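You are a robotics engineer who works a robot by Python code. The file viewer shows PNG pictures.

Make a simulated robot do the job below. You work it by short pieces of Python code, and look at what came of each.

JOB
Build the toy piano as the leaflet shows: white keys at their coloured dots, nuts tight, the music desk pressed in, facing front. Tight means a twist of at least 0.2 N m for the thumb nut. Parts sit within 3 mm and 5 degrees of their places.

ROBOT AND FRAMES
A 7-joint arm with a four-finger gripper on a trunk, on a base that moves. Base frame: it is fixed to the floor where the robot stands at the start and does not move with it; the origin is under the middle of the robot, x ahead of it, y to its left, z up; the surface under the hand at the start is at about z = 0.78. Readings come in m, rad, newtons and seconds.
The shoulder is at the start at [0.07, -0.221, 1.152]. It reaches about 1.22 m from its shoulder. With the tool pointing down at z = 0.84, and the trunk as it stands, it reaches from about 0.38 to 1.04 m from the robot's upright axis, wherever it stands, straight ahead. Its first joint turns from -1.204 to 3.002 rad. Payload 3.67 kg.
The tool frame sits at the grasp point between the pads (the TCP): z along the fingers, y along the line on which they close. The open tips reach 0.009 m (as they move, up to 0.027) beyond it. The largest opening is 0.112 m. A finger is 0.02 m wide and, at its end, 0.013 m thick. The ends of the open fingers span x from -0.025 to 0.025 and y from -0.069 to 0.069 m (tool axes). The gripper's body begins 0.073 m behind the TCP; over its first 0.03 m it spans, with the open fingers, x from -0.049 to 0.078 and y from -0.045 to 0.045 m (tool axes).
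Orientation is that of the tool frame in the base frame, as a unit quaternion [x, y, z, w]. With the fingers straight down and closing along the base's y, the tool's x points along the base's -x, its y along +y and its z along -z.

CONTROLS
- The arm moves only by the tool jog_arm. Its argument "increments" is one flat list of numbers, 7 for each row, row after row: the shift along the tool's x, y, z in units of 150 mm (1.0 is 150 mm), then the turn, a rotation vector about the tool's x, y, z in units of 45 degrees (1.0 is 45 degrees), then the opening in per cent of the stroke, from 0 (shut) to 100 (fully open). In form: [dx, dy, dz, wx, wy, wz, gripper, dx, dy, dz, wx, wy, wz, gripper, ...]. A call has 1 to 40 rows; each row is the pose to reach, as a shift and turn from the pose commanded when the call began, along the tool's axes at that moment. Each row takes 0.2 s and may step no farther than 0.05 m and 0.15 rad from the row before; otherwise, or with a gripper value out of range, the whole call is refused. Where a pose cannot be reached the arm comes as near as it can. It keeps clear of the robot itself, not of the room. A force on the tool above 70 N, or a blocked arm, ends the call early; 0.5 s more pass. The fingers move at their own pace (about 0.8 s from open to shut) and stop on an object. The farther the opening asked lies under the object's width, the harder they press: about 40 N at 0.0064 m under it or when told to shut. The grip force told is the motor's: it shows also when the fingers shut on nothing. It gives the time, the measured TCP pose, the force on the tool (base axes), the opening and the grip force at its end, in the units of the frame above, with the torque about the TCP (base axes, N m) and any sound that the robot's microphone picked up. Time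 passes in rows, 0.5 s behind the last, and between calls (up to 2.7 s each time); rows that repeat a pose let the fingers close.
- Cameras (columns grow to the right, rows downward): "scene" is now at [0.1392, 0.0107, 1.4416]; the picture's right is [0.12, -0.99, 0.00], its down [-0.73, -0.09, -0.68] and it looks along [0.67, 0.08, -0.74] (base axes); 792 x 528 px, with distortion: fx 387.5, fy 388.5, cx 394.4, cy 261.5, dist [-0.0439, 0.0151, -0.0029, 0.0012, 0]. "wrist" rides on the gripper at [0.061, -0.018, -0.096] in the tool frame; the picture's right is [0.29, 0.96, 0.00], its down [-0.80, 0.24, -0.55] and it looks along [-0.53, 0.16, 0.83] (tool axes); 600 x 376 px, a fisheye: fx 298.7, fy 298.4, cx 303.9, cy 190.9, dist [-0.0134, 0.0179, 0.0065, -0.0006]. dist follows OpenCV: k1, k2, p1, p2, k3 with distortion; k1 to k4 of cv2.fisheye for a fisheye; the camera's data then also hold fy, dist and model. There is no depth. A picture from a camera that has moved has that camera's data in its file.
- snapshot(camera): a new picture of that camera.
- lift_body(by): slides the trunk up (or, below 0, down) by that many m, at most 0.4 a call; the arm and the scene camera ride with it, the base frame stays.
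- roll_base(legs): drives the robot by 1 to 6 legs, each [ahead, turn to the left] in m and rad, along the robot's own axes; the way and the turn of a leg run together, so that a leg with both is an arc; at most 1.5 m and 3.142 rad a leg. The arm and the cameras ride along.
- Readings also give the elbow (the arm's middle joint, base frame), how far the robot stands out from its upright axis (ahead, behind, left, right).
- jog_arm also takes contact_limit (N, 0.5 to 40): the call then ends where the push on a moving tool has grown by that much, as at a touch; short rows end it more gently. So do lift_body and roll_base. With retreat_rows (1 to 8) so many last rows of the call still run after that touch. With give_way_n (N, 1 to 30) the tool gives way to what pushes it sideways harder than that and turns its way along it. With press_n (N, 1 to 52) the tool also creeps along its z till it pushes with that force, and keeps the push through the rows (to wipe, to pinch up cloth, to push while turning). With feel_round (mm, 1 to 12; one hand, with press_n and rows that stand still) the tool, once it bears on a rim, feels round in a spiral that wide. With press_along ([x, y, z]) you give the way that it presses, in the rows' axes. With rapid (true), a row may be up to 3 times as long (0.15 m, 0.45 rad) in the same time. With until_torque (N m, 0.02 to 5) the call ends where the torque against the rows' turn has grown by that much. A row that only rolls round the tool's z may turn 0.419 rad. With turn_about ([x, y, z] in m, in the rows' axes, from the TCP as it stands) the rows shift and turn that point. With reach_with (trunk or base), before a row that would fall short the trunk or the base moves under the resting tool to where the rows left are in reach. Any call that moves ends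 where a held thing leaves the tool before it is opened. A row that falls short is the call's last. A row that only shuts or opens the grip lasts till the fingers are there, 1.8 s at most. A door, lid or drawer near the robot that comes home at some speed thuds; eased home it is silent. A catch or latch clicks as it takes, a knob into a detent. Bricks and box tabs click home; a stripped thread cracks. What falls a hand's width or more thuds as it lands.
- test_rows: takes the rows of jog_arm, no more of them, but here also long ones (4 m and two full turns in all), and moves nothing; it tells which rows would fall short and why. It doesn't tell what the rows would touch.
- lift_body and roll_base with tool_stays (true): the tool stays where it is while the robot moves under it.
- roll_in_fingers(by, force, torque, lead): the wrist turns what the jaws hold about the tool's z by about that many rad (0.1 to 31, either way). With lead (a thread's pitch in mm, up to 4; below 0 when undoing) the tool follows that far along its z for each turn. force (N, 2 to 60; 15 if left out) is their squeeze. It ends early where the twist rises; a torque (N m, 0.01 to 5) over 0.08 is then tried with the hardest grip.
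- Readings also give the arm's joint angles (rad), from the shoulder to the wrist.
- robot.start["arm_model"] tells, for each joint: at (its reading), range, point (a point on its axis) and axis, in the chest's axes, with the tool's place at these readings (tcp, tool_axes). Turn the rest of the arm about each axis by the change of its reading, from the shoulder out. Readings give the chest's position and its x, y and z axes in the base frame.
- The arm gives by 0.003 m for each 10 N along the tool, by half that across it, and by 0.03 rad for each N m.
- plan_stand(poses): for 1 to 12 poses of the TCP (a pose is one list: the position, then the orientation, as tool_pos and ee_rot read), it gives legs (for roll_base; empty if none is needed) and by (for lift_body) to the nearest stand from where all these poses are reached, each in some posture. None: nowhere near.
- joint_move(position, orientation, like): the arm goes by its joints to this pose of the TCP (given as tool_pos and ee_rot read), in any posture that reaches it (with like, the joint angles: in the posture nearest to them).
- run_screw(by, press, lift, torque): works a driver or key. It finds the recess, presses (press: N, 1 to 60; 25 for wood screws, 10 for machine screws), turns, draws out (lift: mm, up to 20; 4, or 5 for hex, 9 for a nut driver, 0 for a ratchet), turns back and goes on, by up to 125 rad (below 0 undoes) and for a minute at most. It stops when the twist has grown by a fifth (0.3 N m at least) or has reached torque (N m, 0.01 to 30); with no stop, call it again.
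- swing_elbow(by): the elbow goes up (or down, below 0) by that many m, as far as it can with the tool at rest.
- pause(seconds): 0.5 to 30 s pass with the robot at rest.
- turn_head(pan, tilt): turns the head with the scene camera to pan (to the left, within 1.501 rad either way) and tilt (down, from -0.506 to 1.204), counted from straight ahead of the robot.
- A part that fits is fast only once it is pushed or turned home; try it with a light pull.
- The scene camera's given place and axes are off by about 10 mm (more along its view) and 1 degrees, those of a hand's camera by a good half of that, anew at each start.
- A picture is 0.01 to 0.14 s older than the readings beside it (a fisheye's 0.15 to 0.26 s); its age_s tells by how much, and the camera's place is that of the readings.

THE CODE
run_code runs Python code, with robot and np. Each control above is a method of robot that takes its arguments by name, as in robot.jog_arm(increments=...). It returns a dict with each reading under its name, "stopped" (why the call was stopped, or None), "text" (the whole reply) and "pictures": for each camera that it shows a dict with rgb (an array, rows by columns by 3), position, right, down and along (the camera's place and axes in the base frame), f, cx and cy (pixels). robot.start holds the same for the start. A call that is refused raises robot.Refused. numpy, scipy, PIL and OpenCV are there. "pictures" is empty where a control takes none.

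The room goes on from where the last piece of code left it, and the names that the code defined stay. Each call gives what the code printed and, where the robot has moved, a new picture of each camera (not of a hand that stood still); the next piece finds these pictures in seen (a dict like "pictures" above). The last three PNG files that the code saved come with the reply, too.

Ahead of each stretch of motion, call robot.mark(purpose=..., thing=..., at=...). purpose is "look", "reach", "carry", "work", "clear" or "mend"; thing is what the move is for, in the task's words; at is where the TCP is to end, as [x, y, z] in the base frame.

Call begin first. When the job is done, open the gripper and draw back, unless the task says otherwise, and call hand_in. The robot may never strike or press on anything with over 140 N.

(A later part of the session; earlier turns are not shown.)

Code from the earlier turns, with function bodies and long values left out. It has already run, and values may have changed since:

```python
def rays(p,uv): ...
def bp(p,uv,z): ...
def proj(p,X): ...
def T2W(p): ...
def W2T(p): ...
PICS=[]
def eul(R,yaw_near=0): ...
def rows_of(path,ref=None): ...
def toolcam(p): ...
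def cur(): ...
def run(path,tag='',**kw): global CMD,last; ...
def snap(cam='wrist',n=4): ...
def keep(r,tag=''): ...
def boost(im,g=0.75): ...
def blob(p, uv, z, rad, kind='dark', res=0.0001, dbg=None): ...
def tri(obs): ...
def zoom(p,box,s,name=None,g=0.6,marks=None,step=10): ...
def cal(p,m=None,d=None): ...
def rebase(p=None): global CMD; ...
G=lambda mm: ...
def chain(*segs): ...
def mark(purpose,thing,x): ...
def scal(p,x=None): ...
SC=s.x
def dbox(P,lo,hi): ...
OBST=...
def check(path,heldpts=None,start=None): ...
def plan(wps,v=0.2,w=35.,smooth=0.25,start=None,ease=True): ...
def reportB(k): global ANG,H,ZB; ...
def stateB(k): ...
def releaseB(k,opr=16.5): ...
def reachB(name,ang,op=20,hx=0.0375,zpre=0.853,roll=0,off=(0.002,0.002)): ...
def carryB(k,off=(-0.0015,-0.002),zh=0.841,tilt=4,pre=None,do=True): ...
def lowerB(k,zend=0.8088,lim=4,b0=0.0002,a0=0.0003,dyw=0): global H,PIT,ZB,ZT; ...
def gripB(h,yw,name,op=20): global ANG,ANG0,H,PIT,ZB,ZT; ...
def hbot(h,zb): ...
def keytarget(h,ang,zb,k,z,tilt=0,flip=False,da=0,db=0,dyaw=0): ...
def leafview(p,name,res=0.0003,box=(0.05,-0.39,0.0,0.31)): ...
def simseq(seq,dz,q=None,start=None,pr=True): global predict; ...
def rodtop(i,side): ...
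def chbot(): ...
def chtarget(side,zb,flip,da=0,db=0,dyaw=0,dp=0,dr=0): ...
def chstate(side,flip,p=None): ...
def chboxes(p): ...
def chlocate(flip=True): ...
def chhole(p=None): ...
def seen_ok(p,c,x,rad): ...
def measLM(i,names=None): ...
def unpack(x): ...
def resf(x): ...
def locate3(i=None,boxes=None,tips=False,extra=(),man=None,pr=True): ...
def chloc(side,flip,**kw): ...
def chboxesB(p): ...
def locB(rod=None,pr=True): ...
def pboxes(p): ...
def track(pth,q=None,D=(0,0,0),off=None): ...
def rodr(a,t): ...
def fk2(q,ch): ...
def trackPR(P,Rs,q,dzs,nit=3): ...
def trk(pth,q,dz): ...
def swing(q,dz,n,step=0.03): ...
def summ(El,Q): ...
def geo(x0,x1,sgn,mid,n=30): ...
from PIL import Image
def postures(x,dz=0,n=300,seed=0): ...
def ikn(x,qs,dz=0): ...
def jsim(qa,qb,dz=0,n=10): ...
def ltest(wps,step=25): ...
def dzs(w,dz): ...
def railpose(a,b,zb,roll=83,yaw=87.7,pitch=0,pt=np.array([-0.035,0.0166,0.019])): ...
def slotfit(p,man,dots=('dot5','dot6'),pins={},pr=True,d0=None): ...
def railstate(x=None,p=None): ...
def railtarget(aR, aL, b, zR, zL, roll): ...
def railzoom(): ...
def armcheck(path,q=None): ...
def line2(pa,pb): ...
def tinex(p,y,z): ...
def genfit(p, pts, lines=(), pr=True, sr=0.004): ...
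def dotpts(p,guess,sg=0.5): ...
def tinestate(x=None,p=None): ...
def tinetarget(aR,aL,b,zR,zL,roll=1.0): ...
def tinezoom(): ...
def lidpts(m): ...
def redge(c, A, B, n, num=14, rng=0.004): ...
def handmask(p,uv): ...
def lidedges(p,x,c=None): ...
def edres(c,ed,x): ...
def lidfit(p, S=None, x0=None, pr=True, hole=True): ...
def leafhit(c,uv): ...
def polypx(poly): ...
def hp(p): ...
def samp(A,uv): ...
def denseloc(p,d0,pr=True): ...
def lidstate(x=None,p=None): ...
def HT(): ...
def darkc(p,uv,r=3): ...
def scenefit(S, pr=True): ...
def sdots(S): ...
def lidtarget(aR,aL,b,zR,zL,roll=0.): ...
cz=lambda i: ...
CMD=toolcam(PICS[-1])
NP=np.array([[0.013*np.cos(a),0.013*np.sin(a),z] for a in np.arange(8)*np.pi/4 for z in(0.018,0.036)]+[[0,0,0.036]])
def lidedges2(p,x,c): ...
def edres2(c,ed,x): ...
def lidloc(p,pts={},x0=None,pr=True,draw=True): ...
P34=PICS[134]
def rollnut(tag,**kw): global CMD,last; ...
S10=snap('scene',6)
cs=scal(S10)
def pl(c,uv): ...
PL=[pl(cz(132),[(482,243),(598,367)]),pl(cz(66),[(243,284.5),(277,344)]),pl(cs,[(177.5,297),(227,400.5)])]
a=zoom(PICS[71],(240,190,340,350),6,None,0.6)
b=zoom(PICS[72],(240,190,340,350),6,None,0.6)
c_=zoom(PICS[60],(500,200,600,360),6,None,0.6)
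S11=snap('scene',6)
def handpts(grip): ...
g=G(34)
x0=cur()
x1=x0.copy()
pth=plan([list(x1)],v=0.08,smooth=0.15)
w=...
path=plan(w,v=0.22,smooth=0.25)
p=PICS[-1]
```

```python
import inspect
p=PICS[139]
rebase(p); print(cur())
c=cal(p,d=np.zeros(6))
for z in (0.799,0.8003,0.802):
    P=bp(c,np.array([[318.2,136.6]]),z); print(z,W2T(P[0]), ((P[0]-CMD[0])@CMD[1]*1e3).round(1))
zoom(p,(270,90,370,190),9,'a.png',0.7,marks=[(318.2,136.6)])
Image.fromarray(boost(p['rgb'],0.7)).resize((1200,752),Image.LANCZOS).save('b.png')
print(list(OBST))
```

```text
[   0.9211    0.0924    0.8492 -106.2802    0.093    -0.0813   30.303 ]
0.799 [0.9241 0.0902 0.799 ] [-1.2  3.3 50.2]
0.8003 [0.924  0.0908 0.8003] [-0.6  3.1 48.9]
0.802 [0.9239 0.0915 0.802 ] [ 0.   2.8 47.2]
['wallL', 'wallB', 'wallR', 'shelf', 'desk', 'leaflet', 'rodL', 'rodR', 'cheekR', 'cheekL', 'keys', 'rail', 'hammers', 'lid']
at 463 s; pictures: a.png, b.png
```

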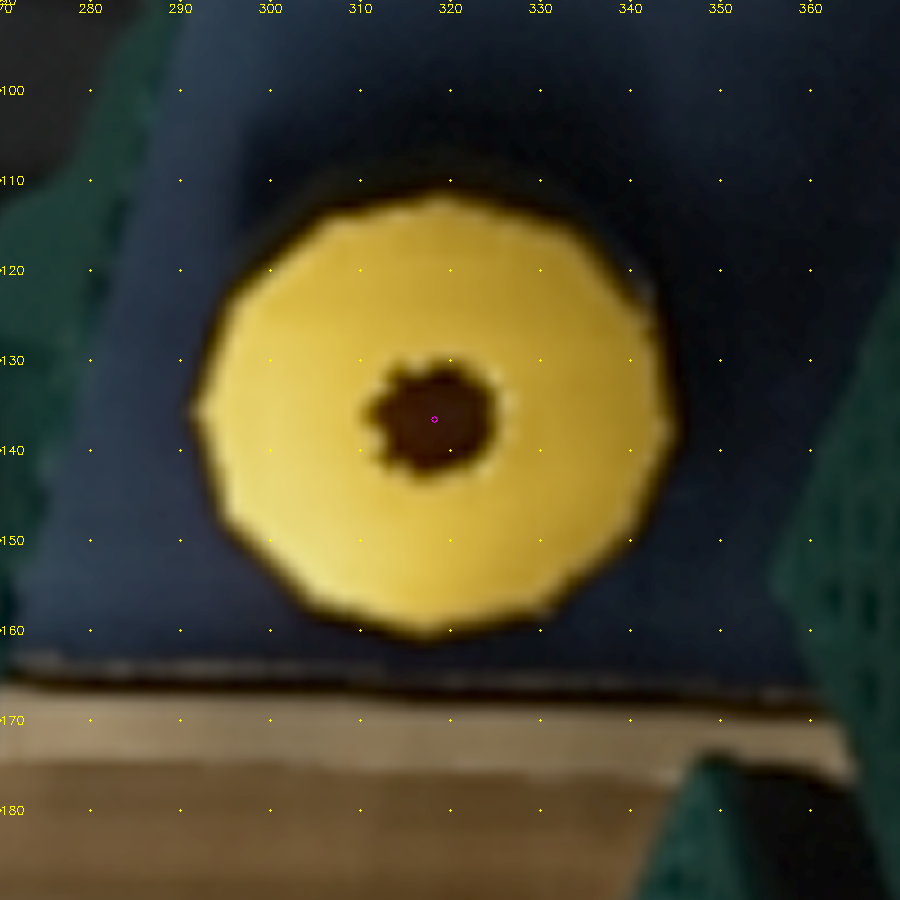

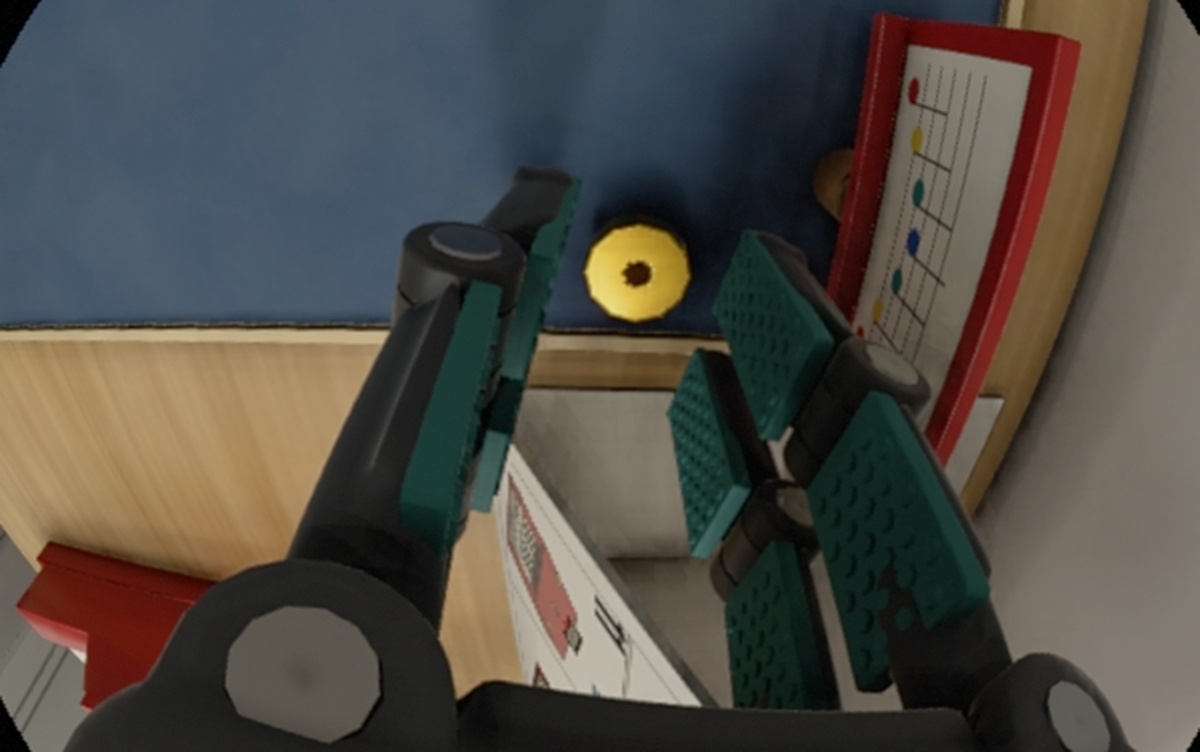

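```python
tg=[0.9238,0.0908]
pth=chain(([[tg[0],tg[1],0.838,-106,0,0,G(34)],[tg[0],tg[1],0.8195,-106,0,0,G(34),0.035]],dict(v=0.05)))
check(pth); armcheck(pth); print(pth.round(4))
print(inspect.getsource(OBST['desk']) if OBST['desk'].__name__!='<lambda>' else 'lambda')
```

```text
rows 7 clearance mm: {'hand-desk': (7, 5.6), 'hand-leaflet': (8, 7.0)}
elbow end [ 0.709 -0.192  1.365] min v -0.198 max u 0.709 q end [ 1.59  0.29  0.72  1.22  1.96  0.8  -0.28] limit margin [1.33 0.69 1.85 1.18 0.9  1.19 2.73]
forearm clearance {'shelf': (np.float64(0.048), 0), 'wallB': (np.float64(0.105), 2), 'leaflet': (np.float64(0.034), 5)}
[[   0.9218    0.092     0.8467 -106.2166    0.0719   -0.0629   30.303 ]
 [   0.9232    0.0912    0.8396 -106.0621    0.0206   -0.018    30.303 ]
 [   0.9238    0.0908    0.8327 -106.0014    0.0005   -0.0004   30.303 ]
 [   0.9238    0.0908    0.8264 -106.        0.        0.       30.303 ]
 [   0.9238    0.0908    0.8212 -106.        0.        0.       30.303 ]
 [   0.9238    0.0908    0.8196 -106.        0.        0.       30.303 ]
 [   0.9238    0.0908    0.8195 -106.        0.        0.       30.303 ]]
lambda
at 463 s; pictures: none, as the robot has not moved
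```

```python
mark('reach','thumb nut',pth[-1])
run(pth,'nut2 down',contact_limit=4)
p=PICS[-1]
zoom(p,(260,90,380,210),8,'a.png',0.7)
Image.fromarray(boost(p['rgb'],0.7)).resize((1200,752),Image.LANCZOS).save('b.png')
```

```text
stopped: stopped in row 7: the force on the tool changed by as much as was asked; the commanded pose now lies on the row's line, as far along as the tool got | t 465.6 | T [0.9244 0.089  0.8199] | F [-0.8, -0.8, 0.6] M [-0.04, -0.05, 0.01] | w 0.0349 0.1
  q [1.587, 0.291, 0.719, 1.222, 1.955, 0.798, -0.274] elbowT [ 0.711 -0.192  1.366] []
time_s: 465.6
tool_pos: [0.8611, 0.3479, 0.8199]
ee_rot: [0.702, 0.712, 0.001, 0.001]
force: [-0.8, -0.8, 0.6]
moment: [-0.04, -0.05, 0.01]
gripper_width: 0.0349
gripper_force: 0.1
joint angles: [1.587, 0.291, 0.719, 1.222, 1.955, 0.798, -0.274]
elbow: [0.7366, 0.0175, 1.3659]
joints allow a turn about the tool's z of: [3.665, -2.793]
trunk travel left (down, up): [-0.834, 0.006]
robot x, y, heading: [0.0613, 0.0179, 0.54]
stands out: [0.924, 0.28, 0.3, 0.445]
chest position: [0.0622, 0.0176, 1.3842]
chest axes: [[0.856, 0.5169, -0.0001], [-0.5169, 0.856, 0.0003], [0.0002, -0.0002, 1.0]]
head pan, tilt: [-0.852, 0.7]
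stopped in row 7: the force on the tool changed by as much as was asked; the commanded pose now lies on the row's line, as far along as the tool got
  # 140 cam-derived T [0.9234 0.0908 0.8197] [-105.8     0.05   -0.13] | minus cmd mm [0. 0. 0.] read-cmd [ 1.1 -1.8  0.2]
at 466 s; pictures: scene, wrist, a.png, b.png
```

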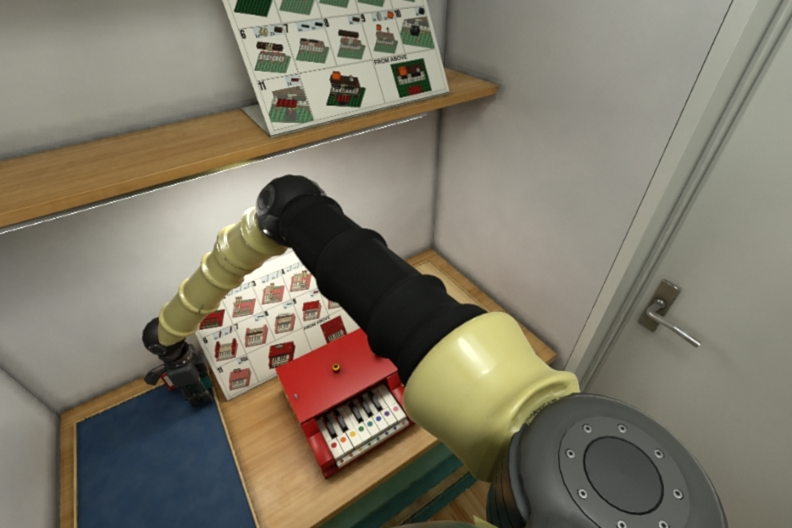

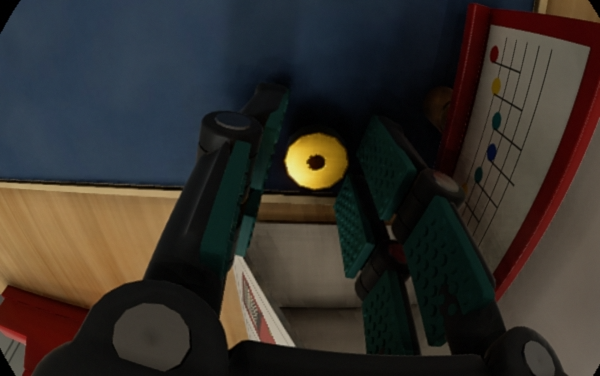

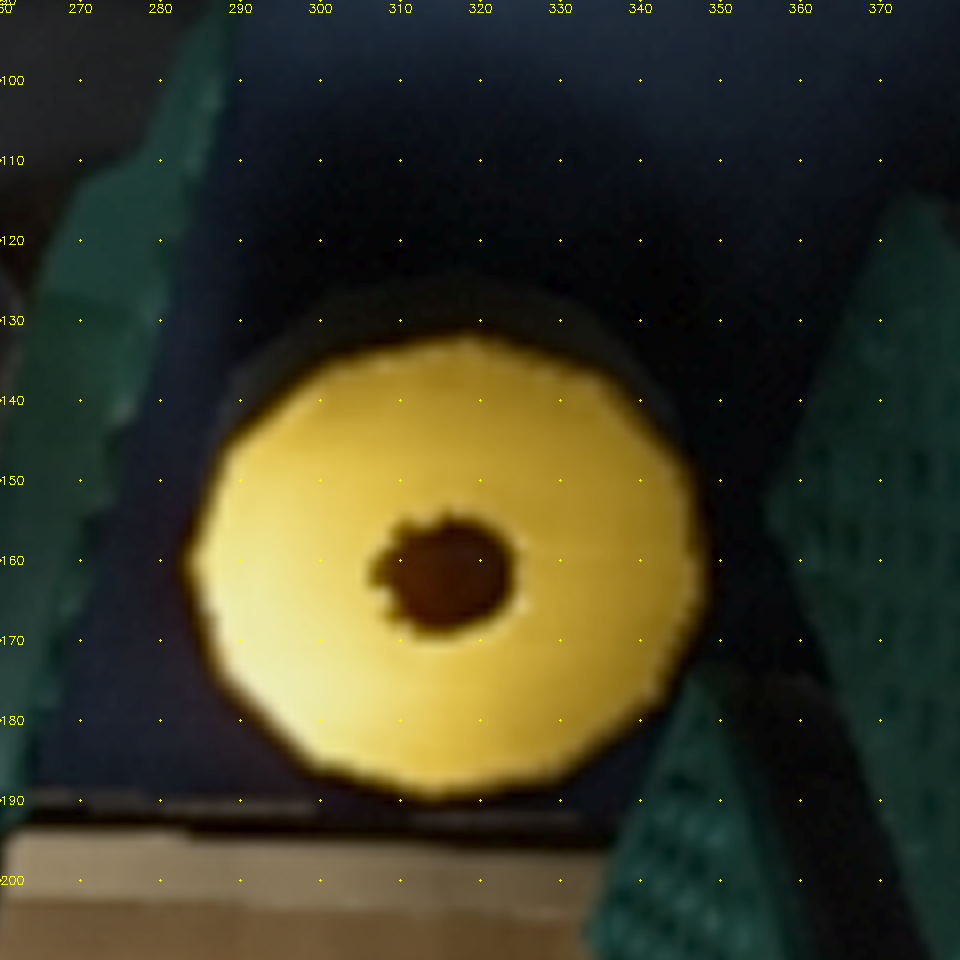

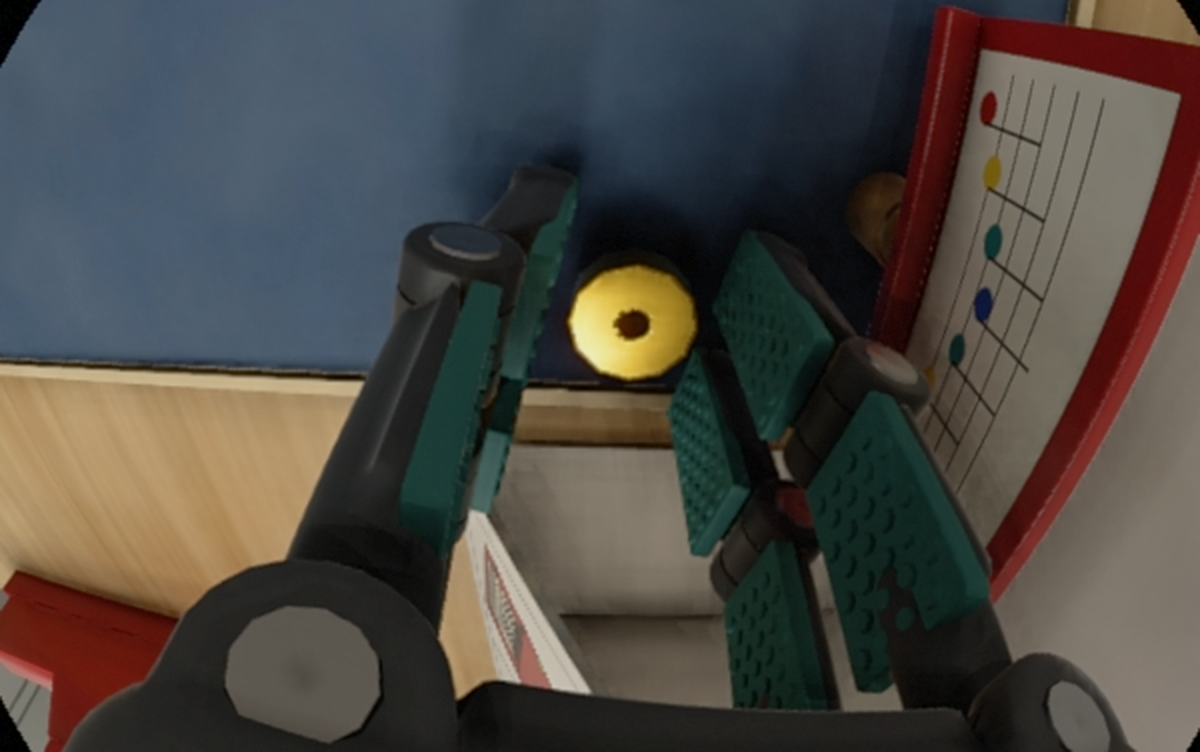

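```python
a,b=PICS[139],PICS[140]
ca,cb=cal(a,d=np.zeros(6)),cal(b,d=np.zeros(6))
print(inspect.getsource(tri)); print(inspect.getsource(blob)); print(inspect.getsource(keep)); print(a.keys())
P=bp(cb,np.array([[315.8,161.6]]),0.8003); print(W2T(P[0]),((P[0]-CMD[0])@CMD[1]*1e3).round(1))
im=np.hstack([zoom(a,(380,0,560,260),4,None,0.7,step=20),zoom(b,(410,0,600,260),4,None,0.7,step=20)]); Image.fromarray(im).save('a.png')
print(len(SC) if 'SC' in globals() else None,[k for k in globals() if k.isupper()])
```

```text
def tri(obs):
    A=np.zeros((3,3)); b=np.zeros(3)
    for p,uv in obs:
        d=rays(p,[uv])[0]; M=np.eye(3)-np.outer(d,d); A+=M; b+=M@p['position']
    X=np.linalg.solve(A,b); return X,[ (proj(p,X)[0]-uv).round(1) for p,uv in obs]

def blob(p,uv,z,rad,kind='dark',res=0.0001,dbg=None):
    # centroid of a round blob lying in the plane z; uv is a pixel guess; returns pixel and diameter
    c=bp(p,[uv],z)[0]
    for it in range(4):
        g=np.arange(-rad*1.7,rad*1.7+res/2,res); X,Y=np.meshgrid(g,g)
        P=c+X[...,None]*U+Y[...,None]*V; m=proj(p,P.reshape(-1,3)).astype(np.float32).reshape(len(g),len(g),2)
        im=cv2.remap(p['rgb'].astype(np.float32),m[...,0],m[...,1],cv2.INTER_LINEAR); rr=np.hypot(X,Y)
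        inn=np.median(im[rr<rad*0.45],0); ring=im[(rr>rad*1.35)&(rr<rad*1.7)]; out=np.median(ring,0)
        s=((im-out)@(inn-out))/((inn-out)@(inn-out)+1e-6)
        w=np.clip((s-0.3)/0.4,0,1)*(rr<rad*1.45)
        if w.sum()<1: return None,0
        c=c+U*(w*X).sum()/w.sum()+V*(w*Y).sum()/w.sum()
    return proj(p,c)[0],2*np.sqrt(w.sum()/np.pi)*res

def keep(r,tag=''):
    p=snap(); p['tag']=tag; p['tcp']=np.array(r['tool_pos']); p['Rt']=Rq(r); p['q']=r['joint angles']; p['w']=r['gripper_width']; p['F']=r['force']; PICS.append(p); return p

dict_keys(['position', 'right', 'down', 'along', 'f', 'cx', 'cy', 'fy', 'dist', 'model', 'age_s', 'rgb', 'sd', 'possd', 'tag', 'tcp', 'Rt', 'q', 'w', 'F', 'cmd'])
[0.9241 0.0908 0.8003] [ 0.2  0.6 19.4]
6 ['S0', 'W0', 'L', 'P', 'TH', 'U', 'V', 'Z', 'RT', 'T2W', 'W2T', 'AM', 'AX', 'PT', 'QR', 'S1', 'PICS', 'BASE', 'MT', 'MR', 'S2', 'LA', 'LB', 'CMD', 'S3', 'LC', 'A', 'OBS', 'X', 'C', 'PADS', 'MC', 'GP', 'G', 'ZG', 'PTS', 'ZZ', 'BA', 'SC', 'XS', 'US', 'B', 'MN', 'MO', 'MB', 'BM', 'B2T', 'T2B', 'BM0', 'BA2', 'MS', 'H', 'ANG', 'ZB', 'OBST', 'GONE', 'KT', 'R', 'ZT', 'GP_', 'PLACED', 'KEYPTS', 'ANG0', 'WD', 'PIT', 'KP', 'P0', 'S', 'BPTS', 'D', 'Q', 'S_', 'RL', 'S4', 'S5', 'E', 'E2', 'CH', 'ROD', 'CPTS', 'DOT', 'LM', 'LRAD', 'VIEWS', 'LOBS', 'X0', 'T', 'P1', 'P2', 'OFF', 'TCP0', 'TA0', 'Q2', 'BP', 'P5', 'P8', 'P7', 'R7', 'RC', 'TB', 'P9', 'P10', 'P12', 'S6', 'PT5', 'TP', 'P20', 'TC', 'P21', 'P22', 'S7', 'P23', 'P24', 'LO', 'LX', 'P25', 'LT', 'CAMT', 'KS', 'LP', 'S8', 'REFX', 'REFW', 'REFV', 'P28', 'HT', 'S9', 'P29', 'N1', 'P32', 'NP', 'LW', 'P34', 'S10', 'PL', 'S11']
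at 466 s; pictures: a.png
```

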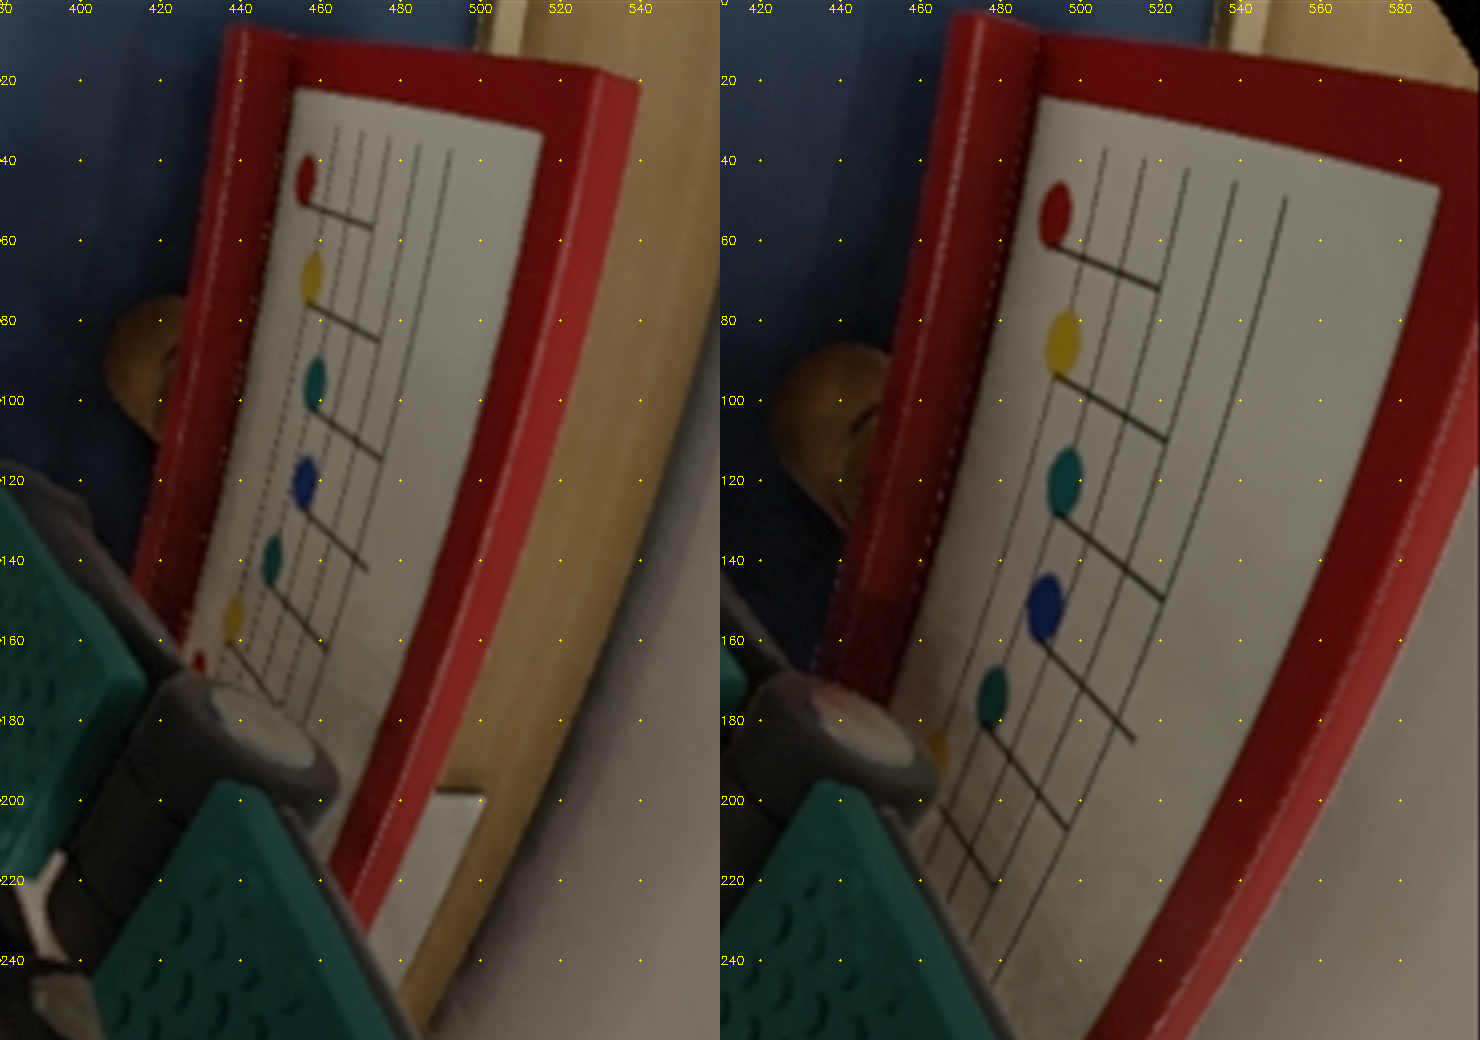

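```python
pa={'r':(456.3,44.8),'y':(458,69.3),'t':(458.8,95.5),'b':(456.2,120.6),'t2':(448.2,140),'pTL':(515.6,33.2),'pBL':(453.8,22),'led':(437.5,6.5),'s1':(473.3,57),'s4':(471.8,143)}
pb={'r':(493.8,53.7),'y':(495.8,86),'t':(496.2,120.4),'b':(491.3,151.5),'t2':(478.2,173.8),'pTL':(590.2,46.6),'pBL':(490.5,24.2),'led':(468.3,3),'s1':(519.8,72.2),'s4':(513.7,185.3)}
for k in pa:
    X,r=tri([(ca,np.array(pa[k])),(cb,np.array(pb[k]))]); print(k,W2T(X).round(4),r)
print([(i,PICS[i]['F']) for i in range(130,141)])
```

```text
r [0.9763 0.1449 0.8266] [array([ 0. , -0.1]), array([-0. ,  0.2])]
y [0.9762 0.1356 0.8311] [array([ 0., -0.]), array([-0. ,  0.1])]
t [0.9759 0.1261 0.8358] [array([ 0., -0.]), array([-0.,  0.])]
b [0.9761 0.1164 0.8375] [array([ 0.2, -0.3]), array([-0.3,  0.3])]
t2 [0.9764 0.1064 0.8342] [array([ 0.2, -0.2]), array([-0.3,  0.3])]
pTL [0.9771 0.1541 0.8619] [array([ 0. , -0.1]), array([-0. ,  0.2])]
pBL [0.976  0.154  0.8225] [array([-0. , -0.1]), array([0. , 0.1])]
led [0.9722 0.1598 0.8133] [array([-0.1, -0.3]), array([0.1, 0.4])]
s1 [0.9766 0.1424 0.8404] [array([ 0. , -0.1]), array([-0. ,  0.1])]
s4 [0.9759 0.1138 0.8526] [array([ 0.2, -0.3]), array([-0.3,  0.4])]
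[(130, [-0.5, -0.4, -1.0]), (131, [0.4, 1.0, -0.7]), (132, [0.1, 0.0, 0.2]), (133, [2.2, -1.0, 4.0]), (134, [0.4, 0.6, -0.5]), (135, [1.1, -0.1, 0.1]), (136, [-0.1, 0.3, -0.1]), (137, [0.6, -1.0, 0.9]), (138, [0.5, 0.0, 0.0]), (139, [0.1, -0.7, -0.3]), (140, [-0.8, -0.8, 0.6])]
at 466 s; pictures: none, as the robot has not moved
```

```python
im=np.hstack([zoom(a,(220,180,400,376),4,None,0.7,step=20),zoom(b,(200,180,380,376),4,None,0.7,step=20)]); Image.fromarray(im).save('a.png')
for p_,c_ in((a,ca),(b,cb)):
    print(proj(c_,T2W(np.array([[0.87,0.039,0.78],[0.90,0.039,0.829],[0.93,0.039,0.8775]]))).round(1))
s=snap('scene'); print(s['position'],S11['position'],s['along'],S11['along'])
Image.fromarray(np.hstack([zoom(S11,(130,230,360,430),3.5,None,0.7,step=0),zoom(s,(130,230,360,430),3.5,None,0.7,step=0)])).save('b.png')
```

```text
[[233.1 196.9]
 [271.3 251. ]
 [334.8 332.7]]
[[218.6 223.2]
 [260.  294. ]
 [332.3 398.4]]
[0.1982 0.0137 1.6868] [0.1988 0.0133 1.6893] [ 0.7287 -0.2319 -0.6444] [ 0.7285 -0.2317 -0.6447]
at 466 s; pictures: a.png, b.png
```

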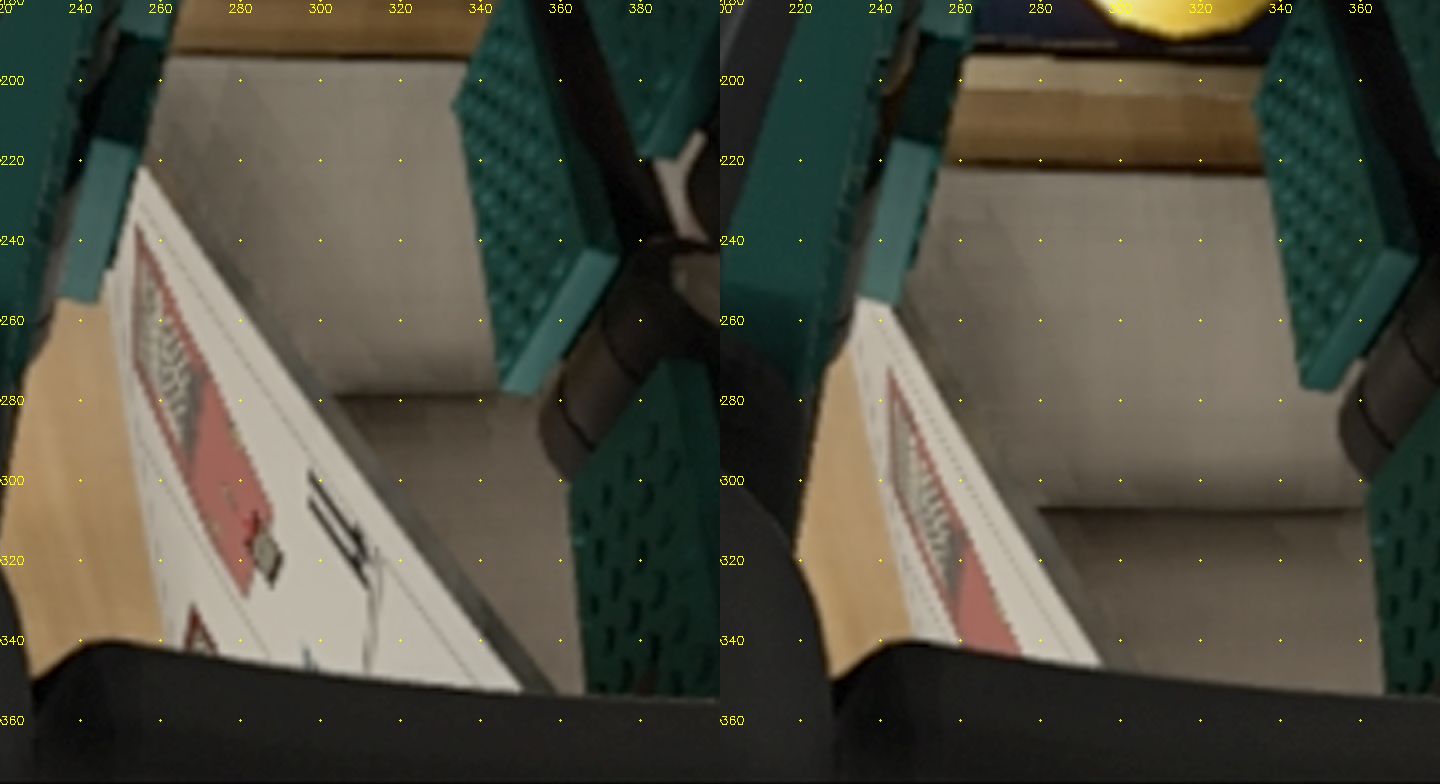

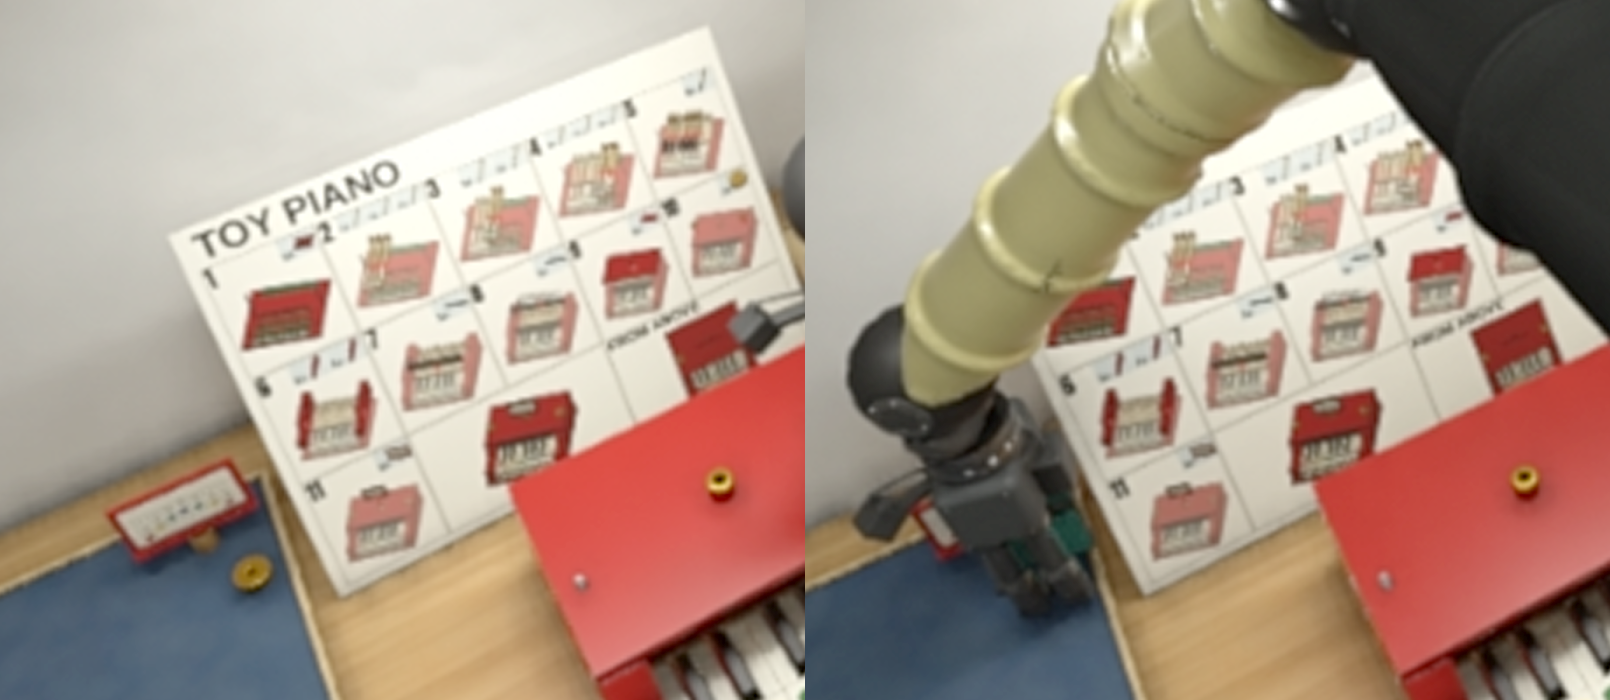

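```python
c0=cur(); print(c0)
pth=chain(('grip',G(19),3))
mark('reach','thumb nut',c0)
run(pth,'nut2 grip')
p=PICS[-1]
im=np.hstack([zoom(p,(260,100,380,220),6,None,0.7),zoom(PICS[131],(260,100,380,220),6,None,0.7)]); Image.fromarray(im).save('a.png')
print([(i,PICS[i]['tag'],PICS[i]['w']) for i in range(126,len(PICS))])
```

```text
[   0.9234    0.0908    0.8197 -105.7976    0.0485   -0.1285   30.303 ]
stopped: None | t 466.5 | T [0.9249 0.0889 0.82  ] | F [-0.9, 1.2, 1.2] M [-0.01, -0.04, 0.03] | w 0.0235 22.3
  q [1.585, 0.293, 0.724, 1.218, 1.96, 0.801, -0.283] elbowT [ 0.71  -0.195  1.367] ['mean force: [0.39, 0.09, 1.09]']
  # 141 cam-derived T [0.9244 0.0896 0.8187] [-105.8     0.02    0.16] | minus cmd mm [ 1.  -1.2 -1. ] read-cmd [ 1.5 -2.   0.3]
[(126, 'lid grip', 0.0152), (127, 'lid lifted', 0.0152), (128, 'lid hover', 0.0152), (129, 'lid on', 0.0152), (130, 'lid on2', 0.0152), (131, 'lid done', 0.0313), (132, 'nut1 pre', 0.0419), (133, 'nut1 grip', 0.0232), (134, 'nut1 hover', 0.0225), (135, 'nut1 on', 0.0225), (136, 'nut1 turned', 0.0349), (137, 'nut1 turned2', 0.0349), (138, 'nut1 done', 0.0349), (139, 'nut2 pre', 0.0349), (140, 'nut2 down', 0.0349), (141, 'nut2 grip', 0.0235)]
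at 467 s; pictures: scene, wrist, a.png
```

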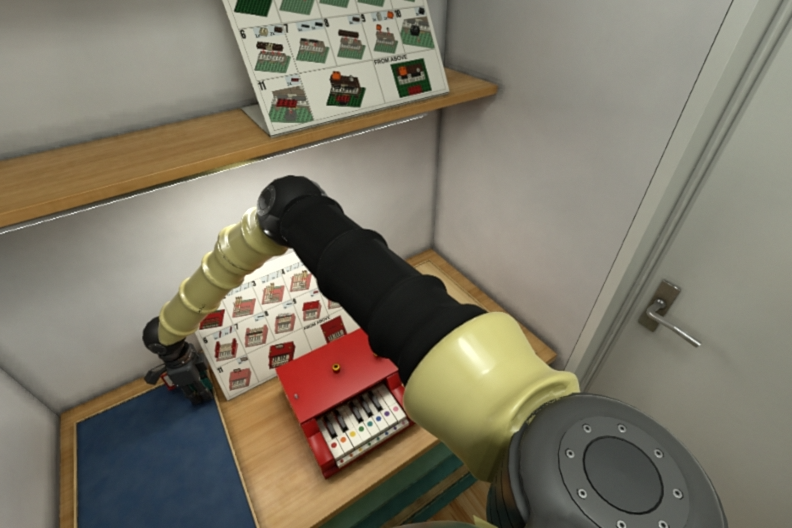

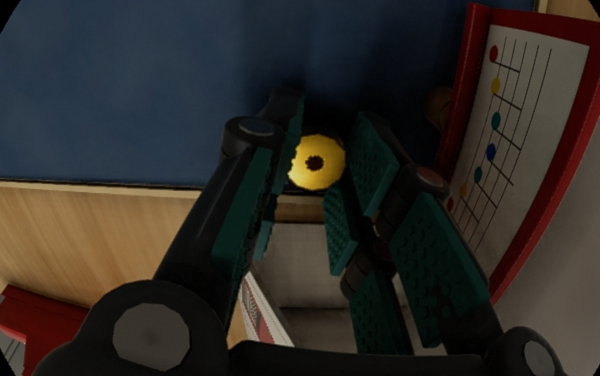

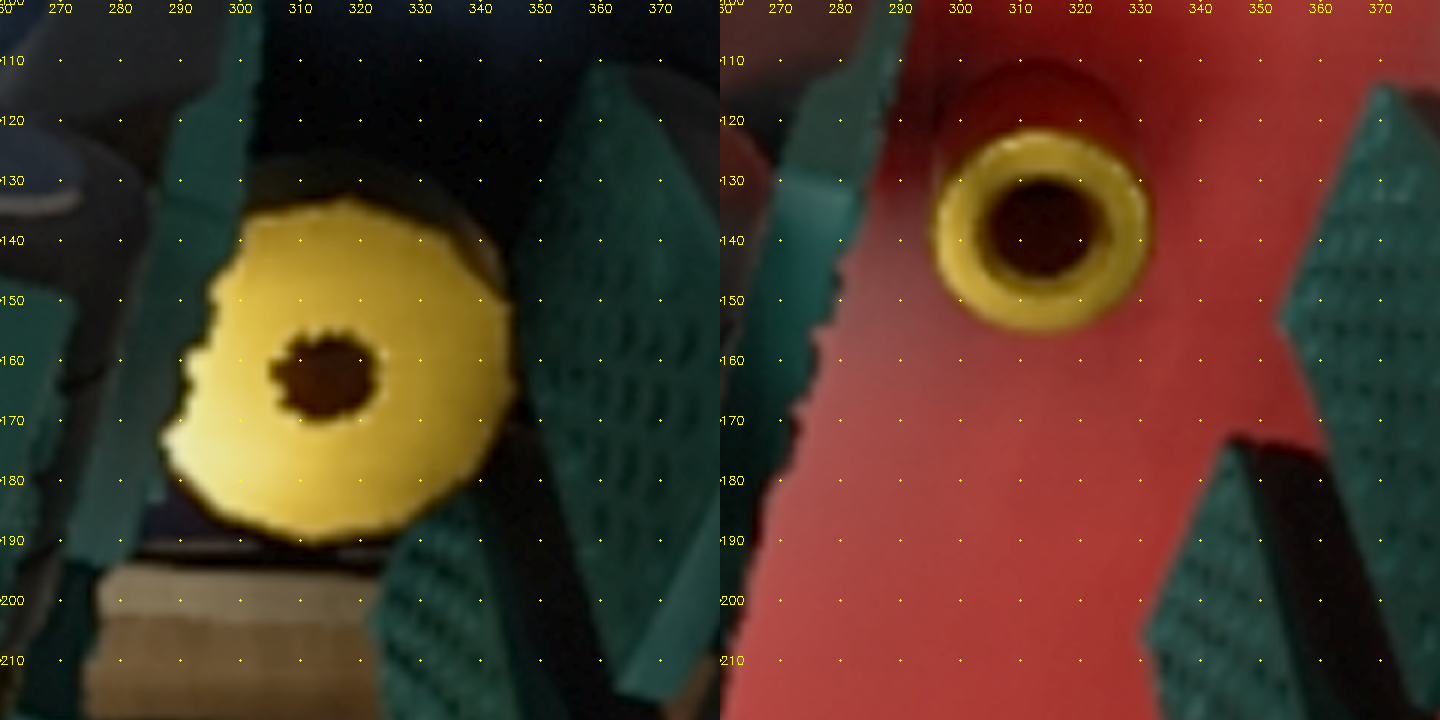

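```python
g=G(17)
pth=chain(([[0.9225,0.0925,0.838,-106,0,0,g,0.08],[0.86,0.102,0.895,-104,0,0,g],[0.77,0.03,0.945,-98,0,0,g],[0.7245,-0.1055,0.945,-92,0,0,g],[0.7245,-0.1055,0.928,-92,0,0,g,0.05]],dict(v=0.2)))
check(pth,NP); armcheck(pth); print(pth.round(3))
print(robot.test_rows(increments=rows_of(pth,CMD))['text'])
for i in (134,135): 
    t,R=toolcam(PICS[i]); print(i,W2T(t).round(4),eul(R,-92))
print(P34['lid'])
```

```text
rows 15 clearance mm: {'hand-desk': (14, 0.0), 'hand-leaflet': (8, 0.0), 'hand-rodL': (15, 15.0), 'hand-cheekL': (36, 15.0), 'hand-lid': (26, 15.0), 'held-desk': (31, 0.0), 'held-leaflet': (38, 0.0), 'held-rodL': (6, 15.0), 'held-cheekL': (27, 15.0), 'held-lid': (17, 15.0)}
elbow end [ 0.652 -0.38   1.536] min v -0.384 max u 0.710 q end [ 2.01  0.63  0.41  2.02  1.55  0.63 -0.1 ] limit margin [0.94 0.69 1.85 0.48 0.91 1.2  2.73]
forearm clearance {'shelf': (np.float64(0.038), 3), 'wallB': (np.float64(0.106), 0), 'leaflet': (np.float64(0.038), 0)}
[[   0.923    0.091    0.824 -105.849    0.036   -0.095   16.475]
 [   0.917    0.093    0.84  -105.798    0.008   -0.022   15.451]
 [   0.895    0.097    0.863 -105.126    0.      -0.      15.153]
 [   0.868    0.099    0.887 -104.16     0.       0.      15.152]
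 [   0.84     0.086    0.906 -102.68     0.       0.      15.152]
 [   0.813    0.065    0.921 -100.888    0.       0.      15.152]
 [   0.787    0.043    0.936  -99.092    0.       0.      15.152]
 [   0.766    0.015    0.944  -97.385    0.       0.      15.152]
 [   0.753   -0.02     0.945  -95.789    0.       0.      15.152]
 [   0.741   -0.056    0.945  -94.206    0.       0.      15.152]
 [   0.73    -0.089    0.944  -92.713    0.       0.      15.152]
 [   0.725   -0.105    0.939  -92.034    0.       0.      15.152]
 [   0.724   -0.105    0.931  -92.       0.       0.      15.152]
 [   0.724   -0.106    0.928  -92.       0.       0.      15.152]
 [   0.724   -0.106    0.928  -92.       0.       0.      15.152]]
every row is in reach
134 [ 0.7181 -0.3281  0.9225] [-92.0707  -0.442   -0.0414]
135 [ 0.7146 -0.3291  0.9113] [-92.0332   0.0834   0.4026]
[ 0.7345 -0.2175  0.8749 -2.396  -0.0183  0.2291 -0.0151 -0.0794  0.0895  0.1295  0.0175  0.1118]
at 467 s; pictures: scene, wrist
```

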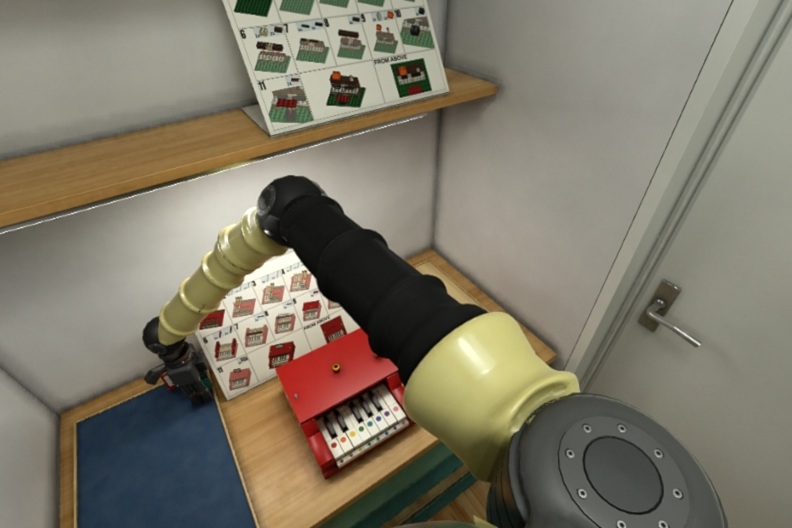

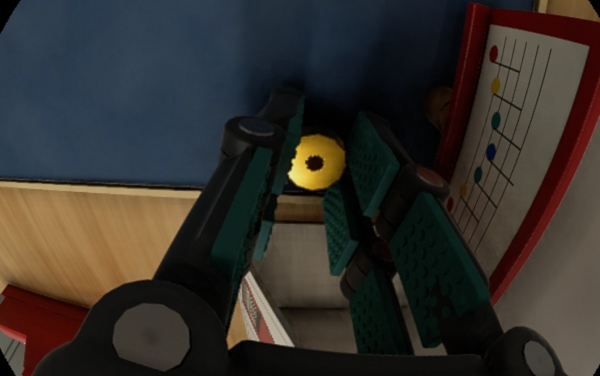

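```python
pth=chain(([[0.9225,0.0925,0.838,-106,0,0,g,0.08],[0.86,0.102,0.895,-104,0,0,g],[0.77,0.03,0.955,-98,0,0,g],[0.7245,-0.1055,0.958,-92,0,0,g]],dict(v=0.2)))
check(pth,NP); armcheck(pth)
mark('carry','thumb nut',pth[-1])
run(pth,'nut2 high')
p=PICS[-1]; P=lidloc(p,x0=P34['lid'])
zoom(p,(260,80,380,200),8,'a.png',0.7)
```

```text
rows 13 clearance mm: {'hand-desk': (14, 0.0), 'hand-leaflet': (8, 0.0), 'held-desk': (31, 0.0), 'held-leaflet': (38, 0.0), 'held-rodL': (36, 10.9)}
elbow end [ 0.64  -0.393  1.555] min v -0.393 max u 0.710 q end [ 2.06  0.65  0.42  2.05  1.6   0.67 -0.13] limit margin [0.9  0.69 1.85 0.46 0.91 1.2  2.73]
forearm clearance {'shelf': (np.float64(0.038), 3), 'wallB': (np.float64(0.106), 0), 'leaflet': (np.float64(0.038), 0)}
stopped: None | t 469.4 | T [ 0.7277 -0.1074  0.958 ] | F [0.0, 0.1, -0.5] M [0.01, -0.05, 0.03] | w 0.0235 30.8
  q [2.053, 0.672, 0.431, 2.047, 1.593, 0.681, -0.147] elbowT [ 0.641 -0.402  1.55 ] []
  # 142 cam-derived T [ 0.7262 -0.1073  0.9572] [-91.79  -0.27   0.2 ] | minus cmd mm [ 1.7 -1.8 -0.8] read-cmd [ 3.2 -1.9  0. ]
{'F': 2, 'B': 12, 'L': 3, 'R': 17} rms 3.04 lid [ 0.7326 -0.2183  0.8743 -2.7041 -1.1294 -0.2267] 
 in tool mm: {'tR': [-222.5, -6.9, 69.7], 'tL': [1.1, -3.3, 71.7], 'S': [-110.9, 9.8, 64.9]} 
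 T: {'tR': [0.7121, -0.3292, 0.8865], 'tL': [0.7226, -0.1058, 0.8856], 'S': [0.7323, -0.2182, 0.8918]}
at 469 s; pictures: scene, wrist, c.png, a.png
```

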